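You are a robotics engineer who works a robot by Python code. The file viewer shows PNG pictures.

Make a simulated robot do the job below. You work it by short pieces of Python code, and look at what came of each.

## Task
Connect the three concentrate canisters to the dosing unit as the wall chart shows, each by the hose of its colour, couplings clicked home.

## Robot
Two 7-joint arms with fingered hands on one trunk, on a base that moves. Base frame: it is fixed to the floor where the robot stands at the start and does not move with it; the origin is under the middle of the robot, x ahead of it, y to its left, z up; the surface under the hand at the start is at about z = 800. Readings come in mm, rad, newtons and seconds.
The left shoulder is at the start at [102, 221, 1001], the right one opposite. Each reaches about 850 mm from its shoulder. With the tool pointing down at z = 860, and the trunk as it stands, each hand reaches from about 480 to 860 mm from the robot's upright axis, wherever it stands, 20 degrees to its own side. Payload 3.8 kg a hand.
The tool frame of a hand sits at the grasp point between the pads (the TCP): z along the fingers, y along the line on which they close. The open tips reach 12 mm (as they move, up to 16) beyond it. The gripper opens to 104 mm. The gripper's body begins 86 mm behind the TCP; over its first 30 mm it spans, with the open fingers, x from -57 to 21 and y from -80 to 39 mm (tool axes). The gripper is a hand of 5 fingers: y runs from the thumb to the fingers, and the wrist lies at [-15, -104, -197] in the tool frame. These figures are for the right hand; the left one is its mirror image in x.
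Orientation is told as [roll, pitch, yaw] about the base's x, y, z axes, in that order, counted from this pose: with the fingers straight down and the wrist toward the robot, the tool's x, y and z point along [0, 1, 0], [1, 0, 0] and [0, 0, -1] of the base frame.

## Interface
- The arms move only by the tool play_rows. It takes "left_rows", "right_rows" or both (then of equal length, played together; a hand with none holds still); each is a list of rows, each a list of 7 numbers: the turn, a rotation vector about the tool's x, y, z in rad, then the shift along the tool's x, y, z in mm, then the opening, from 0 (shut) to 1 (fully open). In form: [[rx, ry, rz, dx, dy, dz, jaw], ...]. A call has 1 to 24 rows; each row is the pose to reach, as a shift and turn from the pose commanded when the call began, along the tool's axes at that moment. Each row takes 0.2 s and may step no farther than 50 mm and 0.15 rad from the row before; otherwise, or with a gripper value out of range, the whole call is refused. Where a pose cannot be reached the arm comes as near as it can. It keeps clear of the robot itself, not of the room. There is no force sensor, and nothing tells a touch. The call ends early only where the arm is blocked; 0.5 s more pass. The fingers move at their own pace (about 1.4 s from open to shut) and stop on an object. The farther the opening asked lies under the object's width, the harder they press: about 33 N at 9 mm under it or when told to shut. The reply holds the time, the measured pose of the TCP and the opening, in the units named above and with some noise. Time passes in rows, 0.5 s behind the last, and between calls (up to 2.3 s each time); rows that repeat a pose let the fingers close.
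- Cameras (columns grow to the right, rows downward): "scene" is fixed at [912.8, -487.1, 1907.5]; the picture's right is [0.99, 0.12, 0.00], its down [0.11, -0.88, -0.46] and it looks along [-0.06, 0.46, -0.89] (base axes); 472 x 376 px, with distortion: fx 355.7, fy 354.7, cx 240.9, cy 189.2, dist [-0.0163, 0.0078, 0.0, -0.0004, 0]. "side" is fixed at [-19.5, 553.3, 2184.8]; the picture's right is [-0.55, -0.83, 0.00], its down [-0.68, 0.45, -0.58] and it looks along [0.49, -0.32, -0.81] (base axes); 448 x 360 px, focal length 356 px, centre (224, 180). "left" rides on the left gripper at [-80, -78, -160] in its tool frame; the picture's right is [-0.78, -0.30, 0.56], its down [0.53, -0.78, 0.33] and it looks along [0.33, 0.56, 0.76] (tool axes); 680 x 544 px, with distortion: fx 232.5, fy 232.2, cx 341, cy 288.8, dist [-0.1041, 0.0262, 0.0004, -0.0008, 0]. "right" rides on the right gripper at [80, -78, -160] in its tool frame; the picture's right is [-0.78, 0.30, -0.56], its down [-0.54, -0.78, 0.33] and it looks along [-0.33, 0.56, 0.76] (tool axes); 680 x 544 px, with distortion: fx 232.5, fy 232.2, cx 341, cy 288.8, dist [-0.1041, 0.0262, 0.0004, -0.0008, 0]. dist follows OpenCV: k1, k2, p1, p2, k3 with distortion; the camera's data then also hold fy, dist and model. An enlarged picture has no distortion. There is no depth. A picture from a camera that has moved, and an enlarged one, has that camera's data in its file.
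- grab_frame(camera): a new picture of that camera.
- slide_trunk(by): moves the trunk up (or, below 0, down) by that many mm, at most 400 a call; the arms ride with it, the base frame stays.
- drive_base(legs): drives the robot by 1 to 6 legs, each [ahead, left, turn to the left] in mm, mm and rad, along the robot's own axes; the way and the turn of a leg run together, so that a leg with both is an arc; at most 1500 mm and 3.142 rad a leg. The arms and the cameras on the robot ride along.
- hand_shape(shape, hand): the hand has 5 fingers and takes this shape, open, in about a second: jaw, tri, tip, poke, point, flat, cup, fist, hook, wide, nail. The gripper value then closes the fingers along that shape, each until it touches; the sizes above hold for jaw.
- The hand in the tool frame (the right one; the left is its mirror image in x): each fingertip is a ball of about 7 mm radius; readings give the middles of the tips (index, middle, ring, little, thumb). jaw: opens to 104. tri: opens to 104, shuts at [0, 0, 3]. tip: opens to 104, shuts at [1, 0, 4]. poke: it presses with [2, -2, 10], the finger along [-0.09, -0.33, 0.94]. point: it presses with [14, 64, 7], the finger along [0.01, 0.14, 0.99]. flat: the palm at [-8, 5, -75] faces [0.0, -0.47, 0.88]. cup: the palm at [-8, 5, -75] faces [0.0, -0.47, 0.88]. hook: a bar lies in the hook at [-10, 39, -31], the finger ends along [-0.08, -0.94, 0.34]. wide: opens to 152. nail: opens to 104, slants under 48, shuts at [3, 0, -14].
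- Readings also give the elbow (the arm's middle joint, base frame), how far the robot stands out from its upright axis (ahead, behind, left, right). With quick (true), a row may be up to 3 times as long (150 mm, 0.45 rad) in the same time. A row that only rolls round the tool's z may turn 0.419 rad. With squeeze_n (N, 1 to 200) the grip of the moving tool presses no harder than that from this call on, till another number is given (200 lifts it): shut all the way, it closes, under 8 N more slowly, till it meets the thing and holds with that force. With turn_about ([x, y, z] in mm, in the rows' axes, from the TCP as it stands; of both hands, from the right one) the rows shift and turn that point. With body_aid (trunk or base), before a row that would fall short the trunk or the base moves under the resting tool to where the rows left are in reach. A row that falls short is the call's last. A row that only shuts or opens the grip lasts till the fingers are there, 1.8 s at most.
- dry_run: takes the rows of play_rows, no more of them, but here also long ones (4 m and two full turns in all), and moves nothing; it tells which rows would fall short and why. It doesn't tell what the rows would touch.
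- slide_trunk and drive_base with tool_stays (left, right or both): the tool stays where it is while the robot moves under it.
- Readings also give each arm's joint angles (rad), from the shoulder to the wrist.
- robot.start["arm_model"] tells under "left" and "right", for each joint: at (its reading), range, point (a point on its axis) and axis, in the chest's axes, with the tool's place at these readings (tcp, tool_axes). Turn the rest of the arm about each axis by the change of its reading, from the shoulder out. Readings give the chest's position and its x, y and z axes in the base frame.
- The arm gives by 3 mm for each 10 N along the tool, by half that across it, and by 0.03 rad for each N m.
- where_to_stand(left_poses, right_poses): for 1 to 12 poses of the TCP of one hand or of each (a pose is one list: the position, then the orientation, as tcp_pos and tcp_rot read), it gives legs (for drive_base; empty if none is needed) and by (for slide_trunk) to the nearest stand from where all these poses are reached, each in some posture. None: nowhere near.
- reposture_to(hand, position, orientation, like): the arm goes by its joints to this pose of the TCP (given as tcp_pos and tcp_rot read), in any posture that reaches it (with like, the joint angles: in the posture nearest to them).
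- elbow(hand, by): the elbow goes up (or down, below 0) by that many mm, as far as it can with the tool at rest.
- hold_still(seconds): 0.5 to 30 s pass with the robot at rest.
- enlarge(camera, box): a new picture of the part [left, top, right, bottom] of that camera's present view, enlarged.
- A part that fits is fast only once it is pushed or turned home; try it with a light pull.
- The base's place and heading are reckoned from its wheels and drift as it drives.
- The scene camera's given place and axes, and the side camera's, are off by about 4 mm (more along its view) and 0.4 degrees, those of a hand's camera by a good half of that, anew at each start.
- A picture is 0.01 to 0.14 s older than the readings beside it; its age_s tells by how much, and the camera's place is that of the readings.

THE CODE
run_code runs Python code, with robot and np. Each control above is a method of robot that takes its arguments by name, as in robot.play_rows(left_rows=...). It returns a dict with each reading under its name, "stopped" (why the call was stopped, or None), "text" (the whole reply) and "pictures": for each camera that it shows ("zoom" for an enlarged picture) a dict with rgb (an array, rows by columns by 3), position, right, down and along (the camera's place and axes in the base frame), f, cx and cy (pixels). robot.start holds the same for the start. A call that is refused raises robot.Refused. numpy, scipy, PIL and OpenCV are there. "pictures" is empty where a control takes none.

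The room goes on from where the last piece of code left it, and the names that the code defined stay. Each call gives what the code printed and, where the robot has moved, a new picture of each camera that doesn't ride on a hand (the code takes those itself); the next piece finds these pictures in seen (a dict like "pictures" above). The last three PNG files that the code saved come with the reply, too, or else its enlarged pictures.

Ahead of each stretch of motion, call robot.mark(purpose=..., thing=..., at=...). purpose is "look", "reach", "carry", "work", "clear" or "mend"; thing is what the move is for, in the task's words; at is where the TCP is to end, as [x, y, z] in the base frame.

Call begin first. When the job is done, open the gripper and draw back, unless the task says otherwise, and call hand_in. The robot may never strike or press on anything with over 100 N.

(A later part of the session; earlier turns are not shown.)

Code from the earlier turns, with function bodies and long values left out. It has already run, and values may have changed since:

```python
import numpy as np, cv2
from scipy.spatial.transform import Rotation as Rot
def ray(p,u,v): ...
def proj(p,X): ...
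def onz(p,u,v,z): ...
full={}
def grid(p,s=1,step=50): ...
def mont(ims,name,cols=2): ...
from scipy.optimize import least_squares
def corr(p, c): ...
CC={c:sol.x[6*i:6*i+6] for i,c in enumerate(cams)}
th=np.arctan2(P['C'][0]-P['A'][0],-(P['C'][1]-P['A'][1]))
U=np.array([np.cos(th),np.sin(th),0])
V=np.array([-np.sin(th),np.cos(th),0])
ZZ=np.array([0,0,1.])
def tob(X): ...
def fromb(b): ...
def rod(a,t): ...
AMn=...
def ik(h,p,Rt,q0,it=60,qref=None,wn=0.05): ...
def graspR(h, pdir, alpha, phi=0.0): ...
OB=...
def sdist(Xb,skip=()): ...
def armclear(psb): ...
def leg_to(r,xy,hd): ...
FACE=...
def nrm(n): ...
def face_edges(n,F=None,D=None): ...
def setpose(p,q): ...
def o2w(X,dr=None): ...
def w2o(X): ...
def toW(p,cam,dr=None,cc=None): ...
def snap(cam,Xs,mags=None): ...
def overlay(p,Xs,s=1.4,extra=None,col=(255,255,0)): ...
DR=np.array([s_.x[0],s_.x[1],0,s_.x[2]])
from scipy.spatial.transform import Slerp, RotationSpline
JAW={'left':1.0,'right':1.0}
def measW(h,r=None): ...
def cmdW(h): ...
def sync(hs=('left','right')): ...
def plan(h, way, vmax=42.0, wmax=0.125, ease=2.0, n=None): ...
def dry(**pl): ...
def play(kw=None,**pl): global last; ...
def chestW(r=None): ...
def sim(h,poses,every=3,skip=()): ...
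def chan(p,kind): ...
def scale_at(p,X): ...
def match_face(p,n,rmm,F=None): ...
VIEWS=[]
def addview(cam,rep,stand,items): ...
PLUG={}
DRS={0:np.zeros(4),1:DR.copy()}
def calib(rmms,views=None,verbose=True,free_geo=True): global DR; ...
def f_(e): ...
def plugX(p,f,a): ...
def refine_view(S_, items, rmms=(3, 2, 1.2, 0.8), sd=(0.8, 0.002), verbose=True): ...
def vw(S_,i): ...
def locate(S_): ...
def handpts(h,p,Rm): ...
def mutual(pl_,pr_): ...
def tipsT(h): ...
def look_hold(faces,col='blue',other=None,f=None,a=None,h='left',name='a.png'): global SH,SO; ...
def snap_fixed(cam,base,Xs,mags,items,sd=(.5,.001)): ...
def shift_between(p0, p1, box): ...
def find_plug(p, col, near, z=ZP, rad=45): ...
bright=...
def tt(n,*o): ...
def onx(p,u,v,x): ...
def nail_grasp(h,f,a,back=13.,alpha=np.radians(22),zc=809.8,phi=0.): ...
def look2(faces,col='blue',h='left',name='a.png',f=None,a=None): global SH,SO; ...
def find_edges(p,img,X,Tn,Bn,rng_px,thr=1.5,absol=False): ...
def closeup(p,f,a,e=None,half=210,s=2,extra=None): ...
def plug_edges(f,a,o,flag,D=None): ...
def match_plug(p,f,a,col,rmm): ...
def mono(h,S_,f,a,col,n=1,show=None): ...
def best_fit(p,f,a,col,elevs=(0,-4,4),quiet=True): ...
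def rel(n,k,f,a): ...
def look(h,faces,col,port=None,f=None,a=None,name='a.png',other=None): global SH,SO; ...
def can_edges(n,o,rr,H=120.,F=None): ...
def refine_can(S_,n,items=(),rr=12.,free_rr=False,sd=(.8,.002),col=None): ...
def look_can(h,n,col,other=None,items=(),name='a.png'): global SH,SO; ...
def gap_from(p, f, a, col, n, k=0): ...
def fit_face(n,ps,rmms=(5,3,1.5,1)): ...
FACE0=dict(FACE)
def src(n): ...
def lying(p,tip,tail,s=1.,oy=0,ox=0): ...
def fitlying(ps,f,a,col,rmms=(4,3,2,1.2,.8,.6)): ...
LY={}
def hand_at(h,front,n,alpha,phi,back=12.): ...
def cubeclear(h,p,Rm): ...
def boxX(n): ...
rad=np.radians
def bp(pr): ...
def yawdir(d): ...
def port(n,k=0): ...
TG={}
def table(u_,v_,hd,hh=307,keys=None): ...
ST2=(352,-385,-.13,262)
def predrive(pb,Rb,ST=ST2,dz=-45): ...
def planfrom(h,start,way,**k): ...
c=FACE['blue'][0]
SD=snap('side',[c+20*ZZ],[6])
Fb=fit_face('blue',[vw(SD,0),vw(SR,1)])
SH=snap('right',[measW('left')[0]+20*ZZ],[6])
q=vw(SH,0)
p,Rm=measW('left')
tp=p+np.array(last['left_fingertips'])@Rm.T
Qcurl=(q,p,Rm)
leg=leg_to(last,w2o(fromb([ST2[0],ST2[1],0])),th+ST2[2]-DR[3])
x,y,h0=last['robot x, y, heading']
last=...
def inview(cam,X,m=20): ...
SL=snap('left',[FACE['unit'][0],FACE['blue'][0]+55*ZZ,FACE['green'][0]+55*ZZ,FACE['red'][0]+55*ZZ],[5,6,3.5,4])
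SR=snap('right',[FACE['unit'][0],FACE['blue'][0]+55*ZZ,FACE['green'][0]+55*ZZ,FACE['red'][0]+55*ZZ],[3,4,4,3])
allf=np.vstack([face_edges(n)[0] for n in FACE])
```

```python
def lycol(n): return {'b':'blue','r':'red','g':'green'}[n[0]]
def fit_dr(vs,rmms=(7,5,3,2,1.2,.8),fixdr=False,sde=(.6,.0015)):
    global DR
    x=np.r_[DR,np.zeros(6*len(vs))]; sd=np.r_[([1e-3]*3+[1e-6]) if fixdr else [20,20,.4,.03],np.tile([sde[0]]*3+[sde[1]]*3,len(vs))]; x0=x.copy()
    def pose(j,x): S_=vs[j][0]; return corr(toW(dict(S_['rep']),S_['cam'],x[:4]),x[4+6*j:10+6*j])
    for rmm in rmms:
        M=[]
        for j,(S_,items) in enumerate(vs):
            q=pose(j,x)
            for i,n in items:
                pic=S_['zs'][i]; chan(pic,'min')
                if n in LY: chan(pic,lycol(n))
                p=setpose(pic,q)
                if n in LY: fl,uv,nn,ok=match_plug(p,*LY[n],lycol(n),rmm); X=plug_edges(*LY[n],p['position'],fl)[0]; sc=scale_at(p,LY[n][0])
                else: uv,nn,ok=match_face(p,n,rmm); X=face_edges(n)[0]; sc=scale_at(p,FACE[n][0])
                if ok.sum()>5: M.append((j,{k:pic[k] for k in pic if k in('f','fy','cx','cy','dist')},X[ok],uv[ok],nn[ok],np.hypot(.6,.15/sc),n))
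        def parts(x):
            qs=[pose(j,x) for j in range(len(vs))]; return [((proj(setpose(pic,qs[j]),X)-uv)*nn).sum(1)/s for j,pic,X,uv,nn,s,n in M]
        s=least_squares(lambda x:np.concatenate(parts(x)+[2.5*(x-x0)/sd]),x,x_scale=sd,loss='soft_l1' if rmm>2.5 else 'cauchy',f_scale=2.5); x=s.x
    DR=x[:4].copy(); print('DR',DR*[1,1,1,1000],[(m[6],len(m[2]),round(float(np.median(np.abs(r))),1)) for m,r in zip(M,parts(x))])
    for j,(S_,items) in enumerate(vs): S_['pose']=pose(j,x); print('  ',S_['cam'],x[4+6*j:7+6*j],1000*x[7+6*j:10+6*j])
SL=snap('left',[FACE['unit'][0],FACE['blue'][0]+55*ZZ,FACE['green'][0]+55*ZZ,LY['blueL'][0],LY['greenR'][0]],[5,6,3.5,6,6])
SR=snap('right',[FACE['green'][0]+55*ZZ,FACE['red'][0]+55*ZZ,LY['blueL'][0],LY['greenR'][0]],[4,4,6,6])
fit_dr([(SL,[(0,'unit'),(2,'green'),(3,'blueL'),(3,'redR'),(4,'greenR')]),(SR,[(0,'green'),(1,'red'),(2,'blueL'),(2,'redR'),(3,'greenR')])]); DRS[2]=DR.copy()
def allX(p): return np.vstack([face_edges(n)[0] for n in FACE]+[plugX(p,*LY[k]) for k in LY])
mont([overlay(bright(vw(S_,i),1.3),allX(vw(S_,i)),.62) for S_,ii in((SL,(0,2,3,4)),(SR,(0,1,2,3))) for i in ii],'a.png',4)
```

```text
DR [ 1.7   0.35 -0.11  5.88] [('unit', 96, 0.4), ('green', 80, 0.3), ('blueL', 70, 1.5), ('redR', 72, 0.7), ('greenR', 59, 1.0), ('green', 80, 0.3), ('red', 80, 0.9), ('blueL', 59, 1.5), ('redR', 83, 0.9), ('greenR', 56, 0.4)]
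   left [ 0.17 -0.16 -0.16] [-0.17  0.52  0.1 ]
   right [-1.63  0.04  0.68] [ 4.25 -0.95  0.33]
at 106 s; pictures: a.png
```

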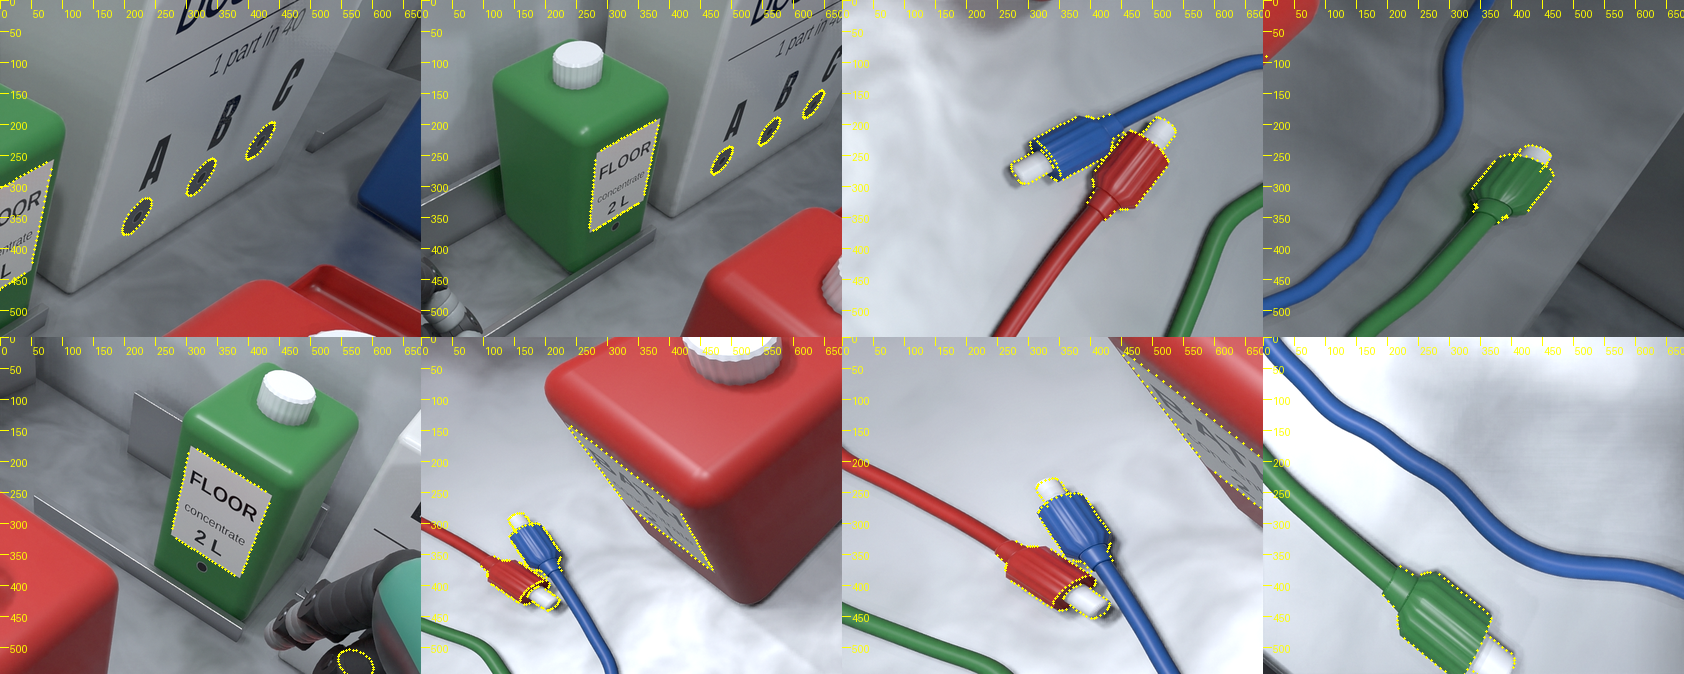

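```python
fit_dr([(SL,[(0,'unit'),(2,'green'),(3,'redR'),(4,'greenR')]),(SR,[(0,'green'),(1,'red'),(2,'redR'),(3,'greenR')])],rmms=(2,1.2,.8)); DRS[2]=DR.copy()
print([(v['cam'],v['stand'],[n for _,n in v['items']]) for v in VIEWS]); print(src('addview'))
bak=dict(CC={k:v.copy() for k,v in CC.items()},FACE={k:[v[0].copy(),v[1]] for k,v in FACE.items()},DRS={k:v.copy() for k,v in DRS.items()})
blue_now=FACE['blue']; FACE['blue']=[FACE0['blue'][0].copy(),FACE0['blue'][1]]
PLUG['plugB2']=np.r_[LY['blueL'][0],np.arctan2(*LY['blueL'][1][[1,0]]),0]
addview('left',SL['rep'],2,[(SL['zs'][0],'unit'),(SL['zs'][2],'green'),(SL['zs'][3],'plugR1'),(SL['zs'][3],'plugB2'),(SL['zs'][4],'plugG1')])
addview('right',SR['rep'],2,[(SR['zs'][0],'green'),(SR['zs'][1],'red'),(SR['zs'][2],'plugR1'),(SR['zs'][2],'plugB2'),(SR['zs'][3],'plugG1')])
calib([2,1.5,1.,.8]); FACE['blue']=blue_now
```

```text
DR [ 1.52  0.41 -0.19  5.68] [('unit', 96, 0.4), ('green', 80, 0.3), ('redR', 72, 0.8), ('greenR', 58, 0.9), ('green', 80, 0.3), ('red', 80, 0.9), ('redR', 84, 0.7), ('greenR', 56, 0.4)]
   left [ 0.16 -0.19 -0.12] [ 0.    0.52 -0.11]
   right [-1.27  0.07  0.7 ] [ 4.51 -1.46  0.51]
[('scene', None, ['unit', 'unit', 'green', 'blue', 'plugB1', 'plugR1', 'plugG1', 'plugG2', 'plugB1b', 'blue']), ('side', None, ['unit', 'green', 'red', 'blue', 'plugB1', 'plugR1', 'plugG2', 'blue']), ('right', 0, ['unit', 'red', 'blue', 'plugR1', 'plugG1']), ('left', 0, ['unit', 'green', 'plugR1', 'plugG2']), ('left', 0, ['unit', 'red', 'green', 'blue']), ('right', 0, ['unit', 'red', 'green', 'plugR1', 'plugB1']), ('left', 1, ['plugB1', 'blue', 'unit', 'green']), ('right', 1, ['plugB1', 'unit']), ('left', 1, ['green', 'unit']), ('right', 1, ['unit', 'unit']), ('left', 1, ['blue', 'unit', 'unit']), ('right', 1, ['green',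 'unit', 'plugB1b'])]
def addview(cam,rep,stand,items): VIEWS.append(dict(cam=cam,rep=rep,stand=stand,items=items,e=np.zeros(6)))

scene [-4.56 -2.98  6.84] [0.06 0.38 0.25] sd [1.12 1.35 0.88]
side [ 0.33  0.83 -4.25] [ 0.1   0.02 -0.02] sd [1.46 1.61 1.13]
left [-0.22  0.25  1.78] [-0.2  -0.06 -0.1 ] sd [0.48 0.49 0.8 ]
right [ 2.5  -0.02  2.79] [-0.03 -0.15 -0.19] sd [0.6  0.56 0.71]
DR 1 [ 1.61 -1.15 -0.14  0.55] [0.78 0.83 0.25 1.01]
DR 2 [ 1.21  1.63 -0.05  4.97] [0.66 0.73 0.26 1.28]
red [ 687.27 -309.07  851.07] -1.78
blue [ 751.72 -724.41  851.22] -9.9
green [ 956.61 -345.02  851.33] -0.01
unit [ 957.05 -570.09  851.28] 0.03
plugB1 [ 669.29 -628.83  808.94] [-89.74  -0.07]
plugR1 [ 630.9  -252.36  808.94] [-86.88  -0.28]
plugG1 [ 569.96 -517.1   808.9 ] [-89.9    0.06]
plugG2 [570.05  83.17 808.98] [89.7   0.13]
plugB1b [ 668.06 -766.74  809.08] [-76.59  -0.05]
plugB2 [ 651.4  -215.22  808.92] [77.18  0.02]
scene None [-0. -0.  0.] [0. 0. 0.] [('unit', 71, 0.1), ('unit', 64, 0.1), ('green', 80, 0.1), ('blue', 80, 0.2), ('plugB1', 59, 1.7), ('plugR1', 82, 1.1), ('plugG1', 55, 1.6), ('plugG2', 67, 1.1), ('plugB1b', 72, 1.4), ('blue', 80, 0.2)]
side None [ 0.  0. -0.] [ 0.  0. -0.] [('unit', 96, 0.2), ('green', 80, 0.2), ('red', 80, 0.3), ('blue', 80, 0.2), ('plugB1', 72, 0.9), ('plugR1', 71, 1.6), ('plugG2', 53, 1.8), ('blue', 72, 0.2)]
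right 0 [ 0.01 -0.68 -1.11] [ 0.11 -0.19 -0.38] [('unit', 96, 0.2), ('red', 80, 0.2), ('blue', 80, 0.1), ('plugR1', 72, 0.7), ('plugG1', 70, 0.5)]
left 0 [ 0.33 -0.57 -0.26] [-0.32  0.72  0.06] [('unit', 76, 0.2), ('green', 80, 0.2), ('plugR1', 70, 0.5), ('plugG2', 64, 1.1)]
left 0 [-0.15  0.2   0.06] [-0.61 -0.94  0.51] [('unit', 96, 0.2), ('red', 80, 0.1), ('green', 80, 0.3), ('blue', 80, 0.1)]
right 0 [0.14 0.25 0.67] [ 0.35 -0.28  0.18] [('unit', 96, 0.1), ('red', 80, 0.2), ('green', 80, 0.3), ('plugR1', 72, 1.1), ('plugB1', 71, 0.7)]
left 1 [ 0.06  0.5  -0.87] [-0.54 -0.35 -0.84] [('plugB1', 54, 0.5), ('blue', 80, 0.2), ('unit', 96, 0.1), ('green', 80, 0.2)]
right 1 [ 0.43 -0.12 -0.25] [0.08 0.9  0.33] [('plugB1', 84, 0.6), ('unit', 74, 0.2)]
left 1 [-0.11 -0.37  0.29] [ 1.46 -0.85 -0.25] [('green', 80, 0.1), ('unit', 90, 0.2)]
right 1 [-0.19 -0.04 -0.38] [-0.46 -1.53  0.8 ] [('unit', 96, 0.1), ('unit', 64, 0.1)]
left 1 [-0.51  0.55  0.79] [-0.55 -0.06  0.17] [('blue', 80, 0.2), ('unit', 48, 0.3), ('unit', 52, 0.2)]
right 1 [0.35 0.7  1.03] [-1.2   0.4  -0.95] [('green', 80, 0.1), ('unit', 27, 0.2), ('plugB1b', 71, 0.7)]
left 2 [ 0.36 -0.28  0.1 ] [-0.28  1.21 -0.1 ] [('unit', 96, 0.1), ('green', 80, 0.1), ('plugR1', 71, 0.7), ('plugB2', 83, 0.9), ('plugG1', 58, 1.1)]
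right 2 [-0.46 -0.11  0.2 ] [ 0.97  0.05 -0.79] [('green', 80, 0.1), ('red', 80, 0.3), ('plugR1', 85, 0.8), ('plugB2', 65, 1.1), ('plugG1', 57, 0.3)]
at 106 s; pictures: none, as the robot has not moved
```

```python
newR=CC['right'].copy(); print(np.degrees(bak['CC']['right'][3:]))
for k in bak['CC']: CC[k]=bak['CC'][k].copy()
for k in bak['FACE']: FACE[k]=[bak['FACE'][k][0].copy(),bak['FACE'][k][1]]
CC['right']=newR-[0,0,1.0,0,0,0]; DRS[1]=bak['DRS'][1]
fit_dr([(SL,[(0,'unit'),(2,'green'),(3,'redR'),(4,'greenR')]),(SR,[(0,'green'),(1,'red'),(2,'redR'),(3,'greenR')])],rmms=(2,1.2,.8)); DRS[2]=DR.copy()
LY['blueL']=fitlying([vw(SL,3),vw(SR,2)],*LY['blueL'],'blue',rmms=(2,1.2,.8,.6)); LY['redR']=fitlying([vw(SL,3),vw(SR,2)],*LY['redR'],'red',rmms=(1.2,.8,.6))
OB['blue']=(list(tob(FACE['blue'][0]+65*nrm('blue'))[:2])+[887],[65,50,85],FACE['blue'][1]-th); OB['red']=(list(tob(FACE['red'][0]+65*nrm('red'))[:2])+[887],[65,50,85],FACE['red'][1]-th)
# nail-shape hand model (right hand), opening about 0.25
HANDPTS=[((2,19,-14),7.5),((2,-20,-14),7.5),((4,36,-20),8.5),((7,42,-42),9.5),((2,-42,-22),9.5),((-9,12,-36),8.5),((-10,33,-33),9),((-26,10,-43),8.5),((-27,31,-38),9),((-41,22,-48),8.5),((8,28,-72),14),((-15,26,-72),14),((-44,20,-75),14),((0,-42,-55),17),((-15,-10,-85),36),((-15,-45,-118),34),((83.6,-84,-168.5),19),((50,-80,-165),8)]
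f,a=LY['blueL']; pg,Rg=nail_grasp('right',f,a,15,rad(27))
for al in(24,27,30):
    p_,R_=nail_grasp('right',f,a,15,rad(al)); X,rr_=handpts('right',p_,R_); d,w=sdist(tob(X),('bench',)); print(al,'over table',(X[:10,2]-rr_[:10]-802.5).round(1),'to others',(d-rr_).round())
sync()
pre=pg+26*a+36*ZZ
p0,Rc=cmdW('right'); sr=Slerp([0,1],Rot.from_matrix([Rc,Rg]))
pl=plan('right',[(fromb([645,-380,985]),sr(.6).as_matrix(),.55),(fromb([632,-250,915]),Rg,.25),(pre,Rg,.24)]); sim('right',pl,1); r=dry(right=pl)
print([mutual(measW('left'),b_[:2])[0] for b_ in pl])
```

```text
[-0.03 -0.13 -0.18]
DR [ 1.44  0.47 -0.13  5.53] [('unit', 96, 0.4), ('green', 80, 0.3), ('redR', 72, 0.8), ('greenR', 58, 0.9), ('green', 80, 0.3), ('red', 80, 0.9), ('redR', 84, 0.7), ('greenR', 56, 0.4)]
   left [ 0.24 -0.2  -0.06] [-0.01  0.45 -0.22]
   right [-0.87  0.02  0.81] [ 4.56 -1.23  0.67]
plug fit n [80, 68] med 0.56 sd [0.09 0.09 0.16 0.23 0.33]
    blue front [ 651.13 -215.42  810.35] yaw 77.2
plug fit n [71, 84] med 0.23 sd [0.06 0.07 0.12 0.17 0.3 ]
    red front [ 630.66 -252.48  810.35] yaw -86.8
24 over table [-0.6 -0.6  4.7 25.   4.7 14.1 10.4 13.5  8.1 12. ] to others [ 25.  61.  12.   3.  79.  25.   3.  30.   8.  21.   3.   9.  20.  70.  23.  62. 115. 117.]
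27 over table [-0.6 -0.6  4.7 24.7  4.6 13.1  9.4 11.6  6.2  9.2] to others [ 25.  61.  12.   2.  79.  25.   3.  30.   9.  21.   4.   9.  20.  70.  24.  63. 113. 118.]
30 over table [-0.5 -0.5  4.6 24.2  4.4 12.   8.4  9.6  4.2  6.4] to others [ 25.  61.  12.   1.  79.  25.   3.  30.   9.  21.   4.  10.  21.  70.  24.  64. 112. 118.]
0 [ 728. -459. 1010.] e0.0 q [ 0.22  0.48 -0.5   2.31  0.54 -1.36  0.6 ] lim0.20 elb [ 399. -738. 1021.] arm 200 blue hand (103, 'red', 2)
1 [ 701. -442. 1006.] e0.0 q [ 0.14  0.46 -0.55  2.4   0.41 -1.38  0.7 ] lim0.12 elb [ 380. -731. 1014.] arm 200 red hand (89, 'red', 0)
2 [ 668. -417.  998.] e0.0 q [ 0.05  0.43 -0.66  2.47  0.19 -1.41  0.83] lim0.04 elb [ 356. -714. 1004.] arm 187 red hand (66, 'red', 0)
3 [ 646. -383.  986.] e0.0 q [-0.02  0.35 -0.81  2.47 -0.05 -1.43  0.96] lim0.04 elb [ 338. -687.  995.] arm 172 red hand (39, 'red', 0)
4 [ 639. -345.  971.] e0.0 q [-0.03  0.25 -0.94  2.38 -0.23 -1.42  1.05] lim0.13 elb [ 333. -655.  988.] arm 151 red hand (14, 'red', 2)
5 [ 635. -307.  953.] e0.0 q [-0.05  0.15 -1.03  2.26 -0.37 -1.4   1.14] lim0.25 elb [ 331. -626.  984.] arm 136 red hand (9, 'red', 2)
6 [ 633. -270.  932.] e0.0 q [-0.06  0.07 -1.09  2.12 -0.48 -1.35  1.23] lim0.39 elb [ 328. -599.  984.] arm 126 red hand (7, 'red', 3)
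7 [ 633. -239.  903.] e0.0 q [-0.07 -0.   -1.13  1.97 -0.55 -1.29  1.33] lim0.40 elb [ 329. -578.  985.] arm 114 red hand (8, 'red', 3)
8 [ 642. -216.  869.] e0.0 q [-0.04 -0.05 -1.13  1.8  -0.57 -1.2   1.39] lim0.35 elb [ 338. -565.  987.] arm 96 red hand (13, 'red', 3)
9 [ 652. -204.  841.] e0.0 q [-0.02 -0.09 -1.13  1.67 -0.59 -1.12  1.44] lim0.31 elb [ 346. -555.  988.] arm 84 red hand (8, 'red', 11)
10 [ 655. -200.  832.] e0.0 q [-0.01 -0.1  -1.12  1.62 -0.59 -1.09  1.46] lim0.30 elb [ 350. -552.  989.] arm 81 red hand (6, 'red', 11)
dry: [11] every row is in reach
right fingertips at the last pose, as now bent (base frame): [[735.0, 109.0, 830.0], [680.0, 68.0, 870.0], [680.0, 48.0, 870.0], [681.0, 35.0, 871.0], [619.0, 84.0, 831.0]]
[322, 315, 304, 282, 252, 223, 199, 182, 174, 173, 175]
at 108 s; pictures: scene, side
```

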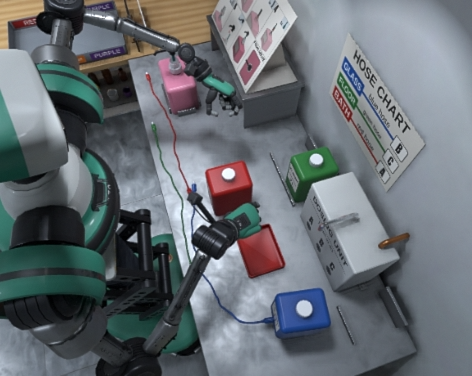

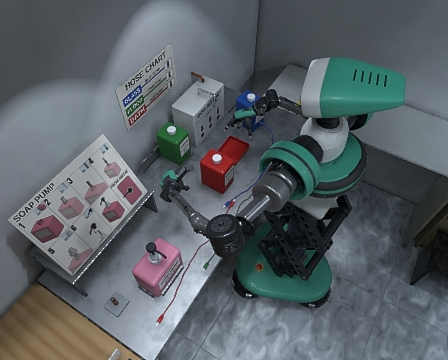

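```python
q,p,Rm=Qcurl
def on_toolx(q,p,Rm,uv,x):
    o,d=ray(q,*uv); o=Rm.T@(o-p); d=Rm.T@d; return o+d*(x-o[0])/d[0]
for nm,uv,x in [('idx tip',(930,585),-1.7),('idx DIP',(1100,512),-11),('idx PIP',(1135,262),-13),('idx PIP outer',(1215,290),-12),('mid PIP',(950,398),2),('mid DIP',(597,365),1),('mid DIP low',(610,468),2),('mid tip',(404,181),9.5),('thumb tip',(375,576),-1.7),('thumb IP',(-10,480),-10),('thumb nail',(425,660),-1.7),('thumb nail end',(480,655),-1.7),('idx nail',(960,657),-1.7),('idx nail end',(917,645),-1.7)]:
    print(nm,on_toolx(q,p,Rm,(uv[0]/2,uv[1]/2),x).round(1))
pr,Rr=measW('right')
SH=snap('left',[pr-25*Rr[:,2]+20*Rr[:,1]],[5]); SD=snap('side',[pr-40*Rr[:,2]],[6]); SS=snap('scene',[pr-40*Rr[:,2]],[6])
X=handpts('right',pr,Rr)[0]
mont([overlay(bright(vw(SH,0),1.4),X,1.1),overlay(bright(vw(SD,0),1.4),X,1.65),overlay(bright(vw(SS,0),1.4),X,1.58)],'a.png')
```

```text
idx tip [ -1.7  21.9 -13.5]
idx DIP [-11.  39. -19.]
idx PIP [-13.   51.8 -40.5]
idx PIP outer [-12.   58.6 -38.7]
mid PIP [  2.   32.1 -30.5]
mid DIP [  1.    3.1 -32. ]
mid DIP low [  2.   -0.1 -23.7]
mid tip [  9.5  -3.8 -47.3]
thumb tip [ -1.7 -23.  -14.2]
thumb IP [-10.  -45.5 -20.3]
thumb nail [ -1.7 -22.8  -7.3]
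thumb nail end [ -1.7 -18.4  -7.7]
idx nail [-1.7 21.5 -7. ]
idx nail end [-1.7 18.2 -8.1]
at 111 s; pictures: a.png
```

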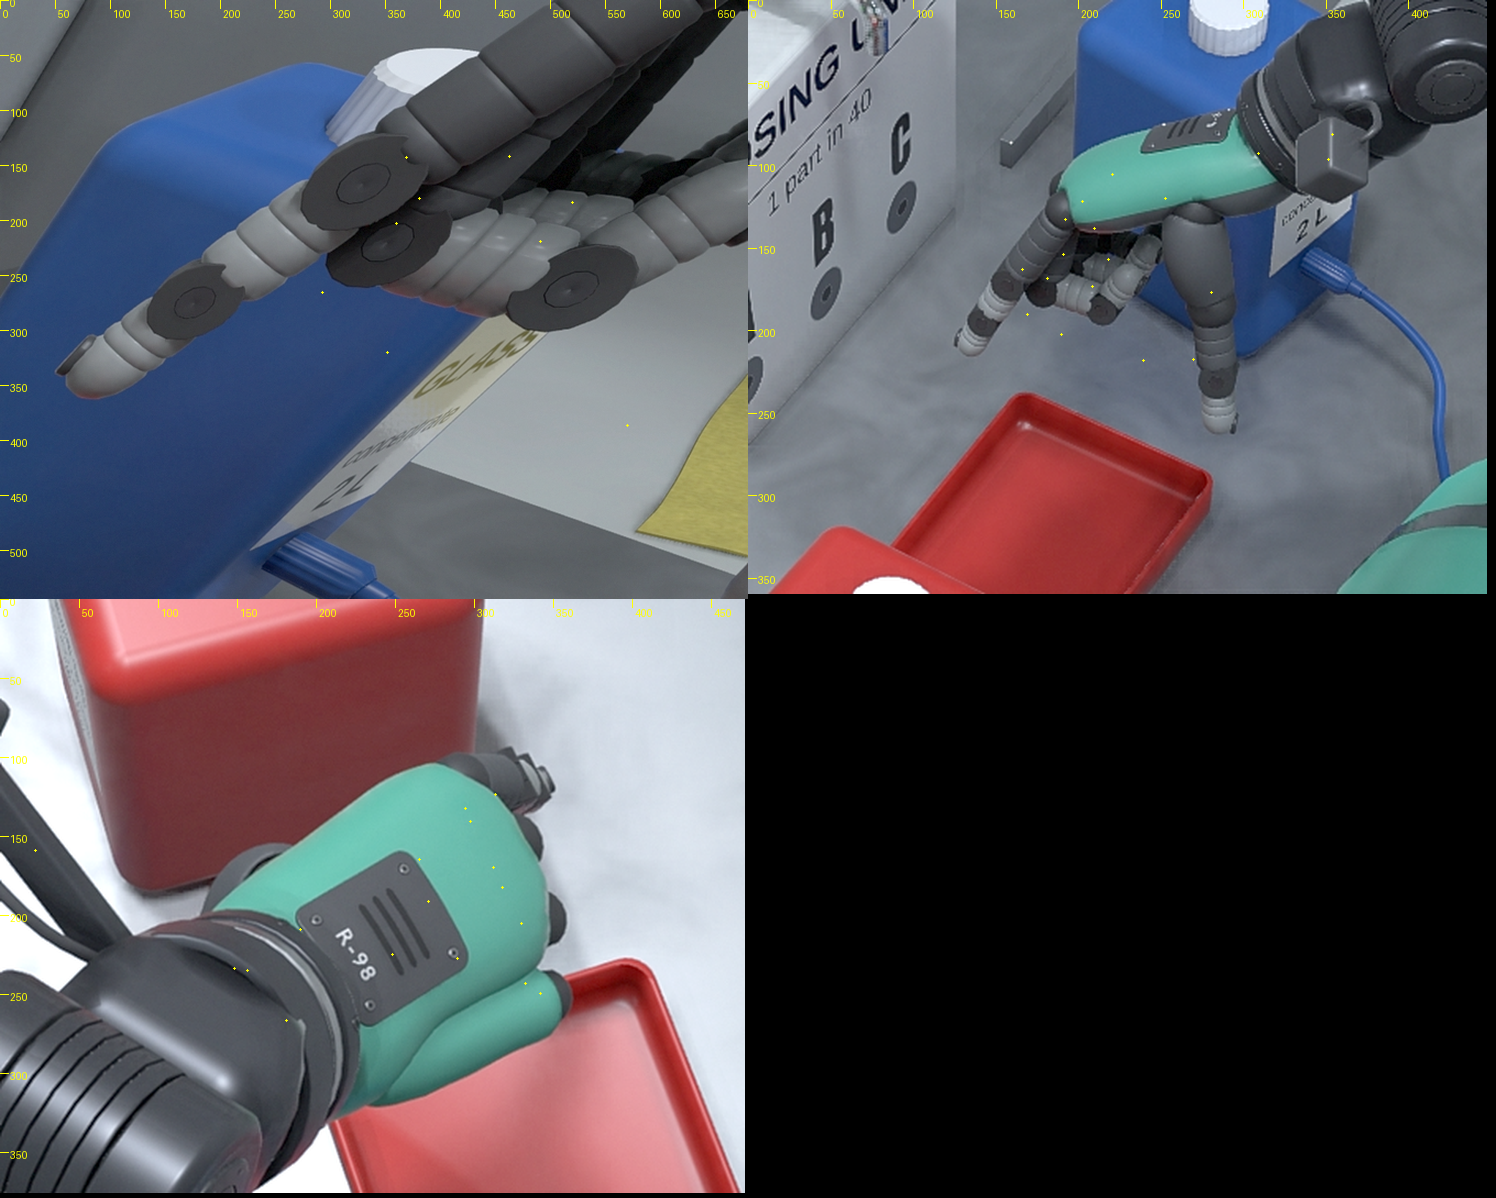

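```python
ROUND={'red':13.8,'blue':13.8,'green':13.8}
def sdist(Xb,skip=()):
    Xb=np.atleast_2d(Xb); best_=np.full(len(Xb),1e9); who=np.array(['']*len(Xb),object)
    for n,(c,hs,y) in OB.items():
        if n in skip: continue
        r_=ROUND.get(n,0); d=np.abs((Xb-c)@rod(ZZ,y))-(np.array(hs)-r_); s=np.linalg.norm(np.maximum(d,0),axis=1)+np.minimum(d.max(1),0)-r_
        m=s<best_; best_[m]=s[m]; who[m]=n
    return best_,who
OB['green']=([1021.1,-344.9,887],[65,50,85],0)
BODY=[((8,25,-76),14),((-15,26,-74),14),((-30,24,-74),14),((-45,19,-77),13),((0,-42,-55),17),((-15,-10,-85),36),((-15,-45,-118),34),((83.6,-84,-168.5),19),((50,-80,-165),8)]
def curl(dz): return [((-9,3,-32+dz),8.5),((-10,32,-30.5+dz*.3),8.5),((-26,1,-39+dz),8.5),((-27,29,-35+dz*.3),8.5),((-39,0,-48+dz),8),((-42,21,-46+dz*.3),8)]
HP={0.:[((3,11,-13),7),((3,-13,-14),7),((4,29,-20),8.5),((6,44,-40),9),((7,35,-58),9.5),((2,-36,-21),9)]+curl(-8)+BODY,
    .3:[((2,22,-13.5),7),((2,-23,-14.2),7),((4,39,-19),8.5),((6,50,-41),9),((7,38,-58),9.5),((2,-45,-20.5),9)]+curl(0)+BODY,
    .48:[((1,32,3),7),((1,-32,3),7),((3,41,-13),8.5),((6,46,-37),9),((7,36,-56),9.5),((1,-43,-18),9)]+curl(4)+BODY,
    1.:[((.7,59,2),7),((.7,-60,1),7),((3,57,-16),8.5),((6,49,-40),9),((7,37,-58),9.5),((1,-57,-22),9)]+curl(6)+BODY}
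def hp(j):
    ks=sorted(HP); A_=np.array([[list(a)+[r_] for a,r_ in HP[k]] for k in ks],float); i=min(np.searchsorted(ks,j,'right')-1,len(ks)-2); t=(j-ks[i])/(ks[i+1]-ks[i]); return A_[i]*(1-t)+A_[i+1]*t
def handpts(h,p,Rm,j=None):
    A_=hp(JAW[h] if j is None else j); return p+(A_[:,:3]*[1 if h=='right' else -1,1,1])@Rm.T,A_[:,3]
def handclear(h,p,Rm,skip=(),j=None):
    X,r_=handpts(h,p,Rm,j); d,w=sdist(tob(X),skip); d=d-r_; i=d.argmin(); return round(d[i]),w[i],int(i)
def sim(h,poses,every=3,skip=()):
    cp,ca=chestW(); q=np.array(last[h+'_joint angles']); lo,hi=AMn[h]['rng'].T
    for i,(p,Rm,j) in enumerate(poses):
        q,e,ps=ik(h,ca.T@(p-cp),ca.T@Rm,q,it=25); psb=tob(ps@ca.T+cp); c=armclear(psb); hc=handclear(h,p,Rm,skip,j)
        if i%every==0 or i==len(poses)-1 or e>1 or c[0]<10 or hc[0]<8: print(i,tob(p).round(),'j%.2f'%j,'e%.1f'%e,'q',q,'lim%.2f'%np.minimum(q-lo,hi-q).min(),'elb',psb[3].round(),'arm',round(c[0]),c[1],'hand',hc)
THUMB=np.array([1,-32,3.])
def thumb_at(T_,yaw,al,phi,z=811.):
    Rm=graspR('right',yawdir(yaw),rad(al),phi); return fromb([T_[0],T_[1],z])-Rm@THUMB,Rm
for T_,yw,al,ph in[((640,-207),82,12,-.22),((632,-222),82,13,-.2),((623,-230),81,16,-.14),((603,-229),79,22,-.03)]:
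    p,Rm=thumb_at(T_,yw,al,ph); print(T_,tob(p),handclear('right',p,Rm,('bench',),.48),'index tip',tob(handpts('right',p,Rm,.48)[0][0]))
for yw in(77,80,83):
    p,Rm=nail_grasp('right',LY['blueL'][0],yawdir(yw),14,rad(25)); print(yw,handclear('right',p,Rm,('bench',),.25),handclear('right',p,Rm,('bench',),0))
pre,Rpre=thumb_at((640,-207),82,12,-.22,838)
p0,Rc=cmdW('right'); sr=Slerp([0,1],Rot.from_matrix([Rc,Rpre]))
pl=plan('right',[(fromb([680,-335,1028]),sr(.6).as_matrix(),.7),(fromb([655,-218,975]),Rpre,.48),(pre-4*U+50*ZZ,Rpre,.48),(pre,Rpre,.48)]); sim('right',pl,1,('bench',)); r=dry(right=pl)
print([mutual(measW('left'),b_[:2])[0] for b_ in pl])
q=vw(SR,-1); g=chan(q,'green'); vv,uu=np.nonzero(g>g.max()*.3); G=np.array([tob(onz(q,a_,b_,805.5)) for a_,b_ in zip(uu[::3],vv[::3])]); G=G[(G[:,0]>540)&(G[:,0]<620)]
print([(v_,round(np.median(G[np.abs(G[:,1]-v_)<6,0]))) for v_ in range(-480,-120,20) if (np.abs(G[:,1]-v_)<6).any()])
```

```text
(640, -207) [ 670.11 -212.85  820.64] (5, 'red', 14) index tip [ 701.85 -215.69  824.97]
(632, -222) [ 662.3  -227.92  820.  ] (1, 'red', 9) index tip [ 694.11 -230.73  823.71]
(623, -230) [ 653.66 -236.67  818.05] (4, 'red', 3) index tip [ 685.59 -239.91  819.93]
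(603, -229) [ 633.94 -237.1   814.37] (9, 'red', 3) index tip [ 665.8  -241.21  812.92]
77 (4, 'red', 3) (7, 'red', 3)
80 (6, 'red', 3) (6, 'red', 13)
83 (3, 'red', 13) (3, 'red', 13)
0 [ 732. -455. 1014.] j0.98 e0.0 q [ 0.25  0.47 -0.52  2.3   0.53 -1.37  0.6 ] lim0.21 elb [ 407. -735. 1021.] arm 204 bench hand (90, 'red', 0)
1 [ 718. -429. 1021.] j0.92 e0.0 q [ 0.25  0.41 -0.62  2.36  0.36 -1.44  0.7 ] lim0.16 elb [ 411. -718. 1014.] arm 198 bench hand (77, 'red', 0)
2 [ 701. -393. 1026.] j0.83 e0.0 q [ 0.27  0.32 -0.78  2.38  0.13 -1.53  0.82] lim0.13 elb [ 418. -689. 1006.] arm 187 bench hand (61, 'redcap', 0)
3 [ 686. -355. 1028.] j0.75 e0.0 q [ 0.29  0.21 -0.95  2.36 -0.1  -1.61  0.92] lim0.16 elb [ 426. -656. 1000.] arm 178 bench hand (40, 'redcap', 0)
4 [ 675. -316. 1026.] j0.67 e0.0 q [ 0.31  0.09 -1.09  2.28 -0.28 -1.68  1.  ] lim0.24 elb [ 433. -620.  999.] arm 173 bench hand (37, 'redcap', 0)
5 [ 666. -277. 1016.] j0.61 e0.0 q [ 0.31 -0.01 -1.2   2.16 -0.4  -1.7   1.08] lim0.31 elb [ 436. -589. 1000.] arm 173 bench hand (36, 'redcap', 0)
6 [ 659. -241. 1000.] j0.55 e0.0 q [ 0.31 -0.1  -1.29  2.01 -0.5  -1.69  1.17] lim0.30 elb [ 434. -562. 1003.] arm 170 red hand (35, 'red', 0)
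7 [ 655. -217.  969.] j0.48 e0.0 q [ 0.29 -0.15 -1.35  1.86 -0.59 -1.66  1.27] lim0.25 elb [ 428. -546. 1004.] arm 154 red hand (34, 'red', 9)
8 [ 662. -214.  929.] j0.48 e0.0 q [ 0.28 -0.12 -1.36  1.77 -0.59 -1.56  1.35] lim0.28 elb [ 424. -553. 1001.] arm 125 red hand (10, 'red', 9)
9 [ 667. -213.  888.] j0.48 e0.0 q [ 0.27 -0.1  -1.37  1.67 -0.6  -1.46  1.42] lim0.30 elb [ 421. -559.  999.] arm 102 red hand (7, 'red', 9)
10 [ 669. -213.  858.] j0.48 e0.0 q [ 0.26 -0.1  -1.38  1.59 -0.62 -1.39  1.48] lim0.31 elb [ 419. -561.  998.] arm 91 red hand (5, 'red', 14)
11 [ 670. -213.  848.] j0.48 e0.0 q [ 0.26 -0.09 -1.38  1.56 -0.62 -1.37  1.5 ] lim0.31 elb [ 419. -561.  998.] arm 89 red hand (5, 'red', 14)
dry: [12] right hand would fall short: row 8 (row 8: the arm would meet the robot's body; short by 39.0 mm and 0.052 rad; another posture of the arm reaches the last pose; with body_aid the robot looks for a place from which the rows are in reach)
right fingertips at the last pose, as now bent (base frame): [[752.0, 108.0, 859.0], [689.0, 70.0, 890.0], [690.0, 51.0, 893.0], [691.0, 39.0, 897.0], [640.0, 74.0, 833.0]]
[304, 283, 256, 229, 200, 166, 137, 121, 125, 135, 146, 151]
[(-480, 569), (-460, 570), (-440, 570), (-420, 572), (-400, 575), (-380, 575), (-360, 576), (-340, 579), (-320, 581), (-300, 586), (-280, 593), (-260, 597), (-240, 594), (-220, 590), (-200, 585), (-180, 582), (-160, 582), (-140, 577)]
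at 113 s; pictures: scene, side
```

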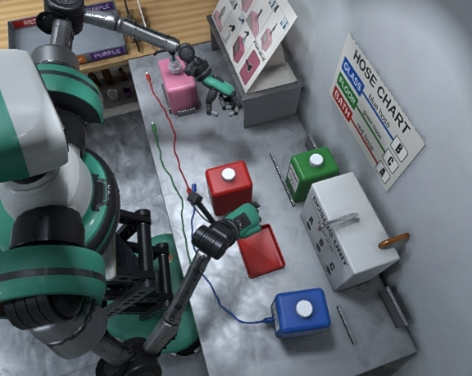

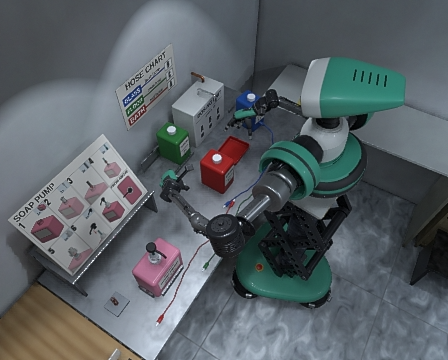

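```python
for T_ in((640,-207),(632,-222),(623,-230),(603,-229)):
    o=sorted([(handclear('right',*thumb_at(T_,yw,al,ph),('bench',),.48)[0],yw,al,ph) for yw in(68,72,76,80) for al in(0,5,10,15,20) for ph in(-.2,-.1,0)],reverse=True); print(T_,o[:5])
pre,Rpre=thumb_at((640,-207),74,5,-.2,838)
sr=Slerp([0,1],Rot.from_matrix([Rc,thumb_at((0,0),74,5,0.)[1]]))
pl=plan('right',[(fromb([705,-335,1028]),sr(.6).as_matrix(),.7),(fromb([682,-212,985]),sr(1).as_matrix(),.48),(pre+2*U+6*V+65*ZZ,thumb_at((0,0),74,5,-.1)[1],.48),(pre,Rpre,.48)]); sim('right',pl,1,('bench',)); r=dry(right=pl)
print([mutual(measW('left'),b_[:2])[0] for b_ in pl])
```

```text
(640, -207) [(10, 80, 0, -0.2), (9, 76, 0, -0.2), (9, 72, 0, -0.2), (9, 68, 0, -0.2), (8, 80, 5, -0.2)]
(632, -222) [(7, 72, 0, -0.2), (6, 76, 0, -0.2), (6, 72, 5, -0.2), (6, 68, 0, -0.2), (5, 80, 0, -0.2)]
(623, -230) [(10, 80, 5, -0.2), (10, 80, 0, -0.2), (9, 76, 0, -0.2), (8, 80, 10, -0.2), (7, 76, 5, -0.2)]
(603, -229) [(24, 80, 0, -0.2), (23, 80, 5, -0.2), (21, 80, 10, -0.2), (21, 80, 0, -0.1), (21, 76, 0, -0.2)]
0 [ 734. -454. 1014.] j0.98 e0.0 q [ 0.26  0.46 -0.52  2.29  0.52 -1.39  0.61] lim0.22 elb [ 411. -733. 1021.] arm 203 bench hand (89, 'red', 0)
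1 [ 727. -425. 1021.] j0.91 e0.0 q [ 0.31  0.37 -0.64  2.31  0.35 -1.51  0.73] lim0.20 elb [ 429. -708. 1016.] arm 190 bench hand (74, 'red', 0)
2 [ 717. -386. 1027.] j0.82 e0.0 q [ 0.38  0.23 -0.81  2.28  0.14 -1.66  0.87] lim0.23 elb [ 452. -669. 1013.] arm 178 bench hand (55, 'redcap', 0)
3 [ 707. -346. 1028.] j0.73 e0.0 q [ 0.44  0.09 -0.95  2.19 -0.03 -1.8   0.99] lim0.21 elb [ 472. -626. 1015.] arm 174 bench hand (32, 'redcap', 0)
4 [ 700. -306. 1026.] j0.65 e0.0 q [ 0.48 -0.05 -1.06  2.07 -0.14 -1.88  1.08] lim0.13 elb [ 484. -586. 1022.] arm 173 redcap hand (27, 'redcap', 0)
5 [ 694. -266. 1017.] j0.60 e0.0 q [ 0.5  -0.17 -1.14  1.93 -0.22 -1.9   1.16] lim0.10 elb [ 488. -551. 1030.] arm 171 redcap hand (26, 'redcap', 0)
6 [ 688. -228. 1002.] j0.54 e0.0 q [ 0.5  -0.29 -1.2   1.75 -0.28 -1.91  1.24] lim0.10 elb [ 487. -517. 1039.] arm 158 red hand (36, 'red', 0)
7 [ 678. -211.  970.] j0.48 e0.0 q [ 0.47 -0.32 -1.28  1.63 -0.35 -1.88  1.34] lim0.08 elb [ 477. -505. 1038.] arm 145 red hand (28, 'red', 9)
8 [ 673. -211.  929.] j0.48 e0.0 q [ 0.43 -0.28 -1.35  1.59 -0.4  -1.8   1.42] lim0.12 elb [ 467. -516. 1028.] arm 121 red hand (7, 'red', 9)
9 [ 670. -212.  888.] j0.48 e0.0 q [ 0.41 -0.24 -1.42  1.51 -0.45 -1.71  1.51] lim0.16 elb [ 458. -523. 1022.] arm 103 red hand (8, 'red', 9)
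10 [ 669. -215.  857.] j0.48 e0.0 q [ 0.39 -0.22 -1.46  1.44 -0.5  -1.64  1.59] lim0.18 elb [ 453. -529. 1018.] arm 96 red hand (7, 'red', 9)
11 [ 669. -217.  847.] j0.48 e0.0 q [ 0.39 -0.22 -1.48  1.42 -0.52 -1.62  1.61] lim0.18 elb [ 451. -530. 1017.] arm 96 red hand (7, 'red', 9)
dry: [12] every row is in reach
right fingertips at the last pose, as now bent (base frame): [[755.0, 96.0, 857.0], [687.0, 73.0, 892.0], [685.0, 55.0, 897.0], [683.0, 43.0, 903.0], [639.0, 78.0, 834.0]]
[303, 280, 248, 198, 153, 114, 84, 87, 112, 124, 141, 148]
at 115 s; pictures: scene, side
```

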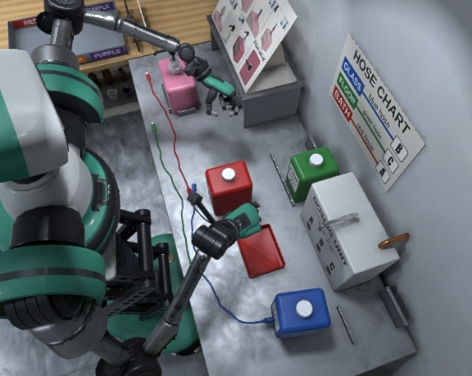

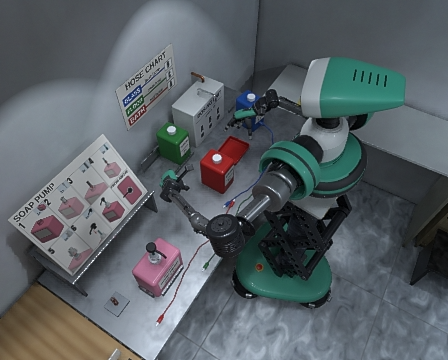

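```python
pl=plan('right',[(fromb([705,-335,1030]),sr(.6).as_matrix(),.7),(fromb([680,-203,985]),sr(1).as_matrix(),.48),(pre-2*U+16*V+65*ZZ,thumb_at((0,0),74,5,-.1)[1],.48),(pre,Rpre,.48)],vmax=40,ease=2.5); sim('right',pl[6:],1,('bench',)); r=dry(right=pl)
if 'every row' in r['text']:
    robot.mark(purpose='reach',thing='free coupling of the blue hose',at=[float(a) for a in w2o(pre)])
    r=play(dict(squeeze_n=5),right=pl); print(r['right_fingertips'])
    p,Rm=measW('right'); X=handpts('right',p,Rm)[0]
    SR=snap('right',[LY['blueL'][0]+8*ZZ,LY['redR'][0],FACE['red'][0]+50*ZZ],[4,6,2]); SL=snap('left',[p-15*ZZ,FACE['unit'][0],FACE['green'][0]+55*ZZ],[4,5,3.5]); SD=snap('side',[p],[6])
    refine_view(SL,[(1,'unit'),(2,'green')]); LFIX=SL['pose']
    mont([overlay(bright(vw(S_,i),1.3),np.vstack([allX(vw(S_,i)),X]),s) for S_,i,s in((SR,0,1.1),(SR,2,1.1),(SL,0,1.1),(SD,0,1.65))],'a.png')
```

```text
0 [ 690. -241. 1013.] j0.57 e0.0 q [ 0.47 -0.26 -1.16  1.83 -0.3  -1.9   1.16] lim0.11 elb [ 480. -524. 1033.] arm 164 red hand (37, 'red', 0)
1 [ 683. -207.  994.] j0.51 e0.0 q [ 0.46 -0.37 -1.21  1.65 -0.35 -1.89  1.26] lim0.03 elb [ 476. -494. 1043.] arm 159 red hand (46, 'red', 0)
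2 [ 673. -201.  956.] j0.48 e0.0 q [ 0.42 -0.34 -1.3   1.59 -0.41 -1.84  1.35] lim0.06 elb [ 464. -497. 1035.] arm 142 red hand (26, 'red', 9)
3 [ 667. -201.  917.] j0.48 e0.0 q [ 0.39 -0.3  -1.36  1.53 -0.46 -1.76  1.43] lim0.10 elb [ 455. -507. 1026.] arm 121 red hand (17, 'red', 11)
4 [ 668. -206.  877.] j0.48 e0.0 q [ 0.37 -0.26 -1.42  1.46 -0.51 -1.67  1.52] lim0.14 elb [ 449. -517. 1019.] arm 104 red hand (15, 'red', 9)
5 [ 669. -214.  855.] j0.48 e0.0 q [ 0.36 -0.23 -1.45  1.43 -0.54 -1.62  1.57] lim0.17 elb [ 445. -525. 1015.] arm 97 red hand (9, 'red', 9)
6 [ 669. -217.  847.] j0.48 e0.0 q [ 0.36 -0.22 -1.46  1.42 -0.55 -1.61  1.59] lim0.18 elb [ 444. -528. 1014.] arm 96 red hand (7, 'red', 9)
dry: [13] every row is in reach
right fingertips at the last pose, as now bent (base frame): [[755.0, 96.0, 857.0], [687.0, 73.0, 892.0], [685.0, 55.0, 897.0], [683.0, 43.0, 903.0], [639.0, 78.0, 834.0]]
right t 120.3 bench [ 669.06 -216.16  847.27] err [-0.18  0.53  0.07] rot err mrad [-2.53  2.8   1.99] w 49.9 q [0.6, -0.215, -1.653, 1.429, -0.258, -1.703, 1.778] elbow [ 500.14 -536.84 1035.87]
chest [458.8, -206.9, 1275.1] [0.9554, 0.2933, -0.0335] ["right joints allow a turn about the tool's z of: [0.0, -1.92]"]
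[[0.9, 31.1, -13.1], [-9.2, -3.4, -48.0], [-25.4, -7.0, -57.3], [-36.3, -7.9, -63.3], [-0.2, -32.7, -13.1]]
left view shift [0.12 0.2  0.31] mrad [0.13 0.97 0.44] n 176 med px 0.08
at 120 s; pictures: scene, side, a.png
```

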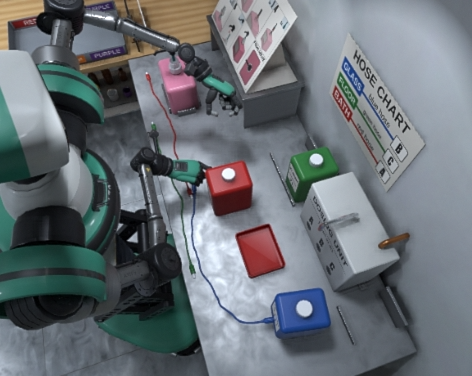

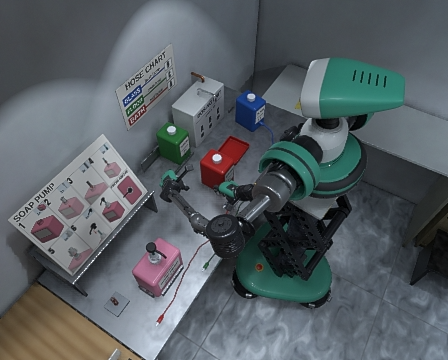

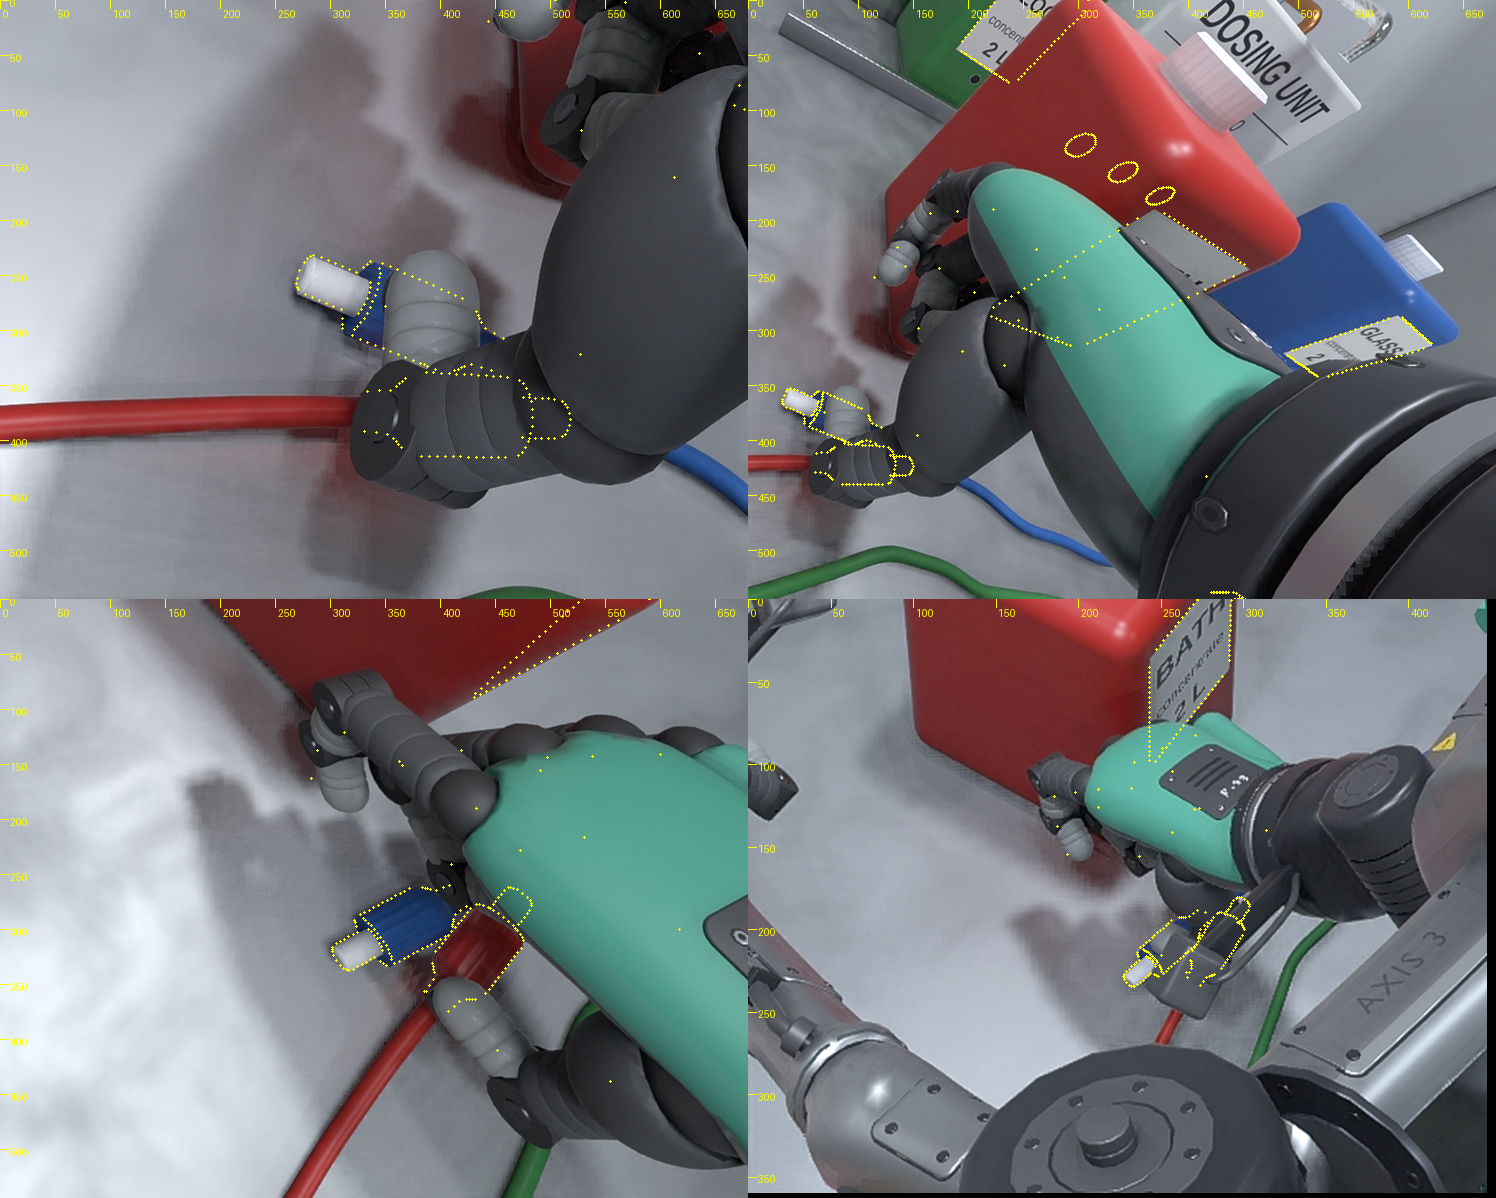

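```python
fit_dr([(SR,[(0,'blueL'),(2,'blue')])],rmms=(2,1.2,.8),fixdr=True); locate(SR)
def poke_at(h,T_,yaw,al,phi,z=811.5,tip=(2.6,.3,3.4)):
    Rm=graspR(h,yawdir(yaw),rad(al),phi); return fromb([T_[0],T_[1],z])-Rm@(np.array(tip)*[1 if h=='right' else -1,1,1]),Rm
def sweep(tip):
    W=[((640.5,-207),75,6,-.18,826),((640,-207),75,6,-.18,811.5),((632,-222),76,8,-.15,811.5),((623,-231),77,10,-.1,811.5),((601,-230),78,14,0,811.5),((607,-229),78,17,0,826),((618,-229),78,20,0,842)]
    way=[(*poke_at('right',T_,yw,al,ph,z,tip),1.) for T_,yw,al,ph,z in W]
    return plan('right',way[:2],vmax=22,ease=1.2)+planfrom('right',way[1],way[2:5],vmax=12,ease=.6)+planfrom('right',way[4],way[5:],vmax=22,ease=.6)
pl=sweep((2.6,.3,3.4)); r=dry(right=pl); print([tob(p[0]).round().tolist() for p in pl])
if 'every row' in r['text']:
    robot.mark(purpose='work',thing='red hose coupling, slid aside from the blue one',at=[float(a) for a in w2o(pl[-3][0])])
    last=robot.hand_shape(shape='poke',hand='right'); JAW['right']=1.; print(last['right_fingertips'],last['right_gripper_width'])
```

```text
DR [ 1.44  0.47 -0.13  5.53] [('blueL', 52, 0.4), ('blue', 66, 0.1)]
   right [ 0.13 -0.28 -0.12] [-0.02  1.57  1.07]
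right located [ 668.59 -215.02  846.98] vs cmd [-0.66  1.67 -0.22] mrad [-2.92  3.07  0.75] vs reading [-0.48  1.14 -0.29]
dry: [12] every row is in reach
right fingertips at the last pose, as now bent (base frame): [[689.0, 53.0, 857.0], [659.0, 24.0, 886.0], [660.0, 6.0, 889.0], [662.0, -6.0, 891.0], [627.0, 38.0, 856.0]]
[[661.0, -214.0, 846.0], [645.0, -211.0, 838.0], [639.0, -210.0, 822.0], [638.0, -210.0, 815.0], [635.0, -218.0, 814.0], [629.0, -228.0, 814.0], [620.0, -234.0, 814.0], [609.0, -234.0, 814.0], [600.0, -233.0, 814.0], [604.0, -232.0, 824.0], [610.0, -232.0, 836.0], [617.0, -232.0, 844.0]]
[[3.2, 1.7, 3.4], [-9.7, -4.2, -45.1], [-24.7, -7.9, -52.2], [-38.2, -8.8, -55.8], [13.1, -0.1, -37.5]] 0.1
at 122 s; pictures: scene, side
```

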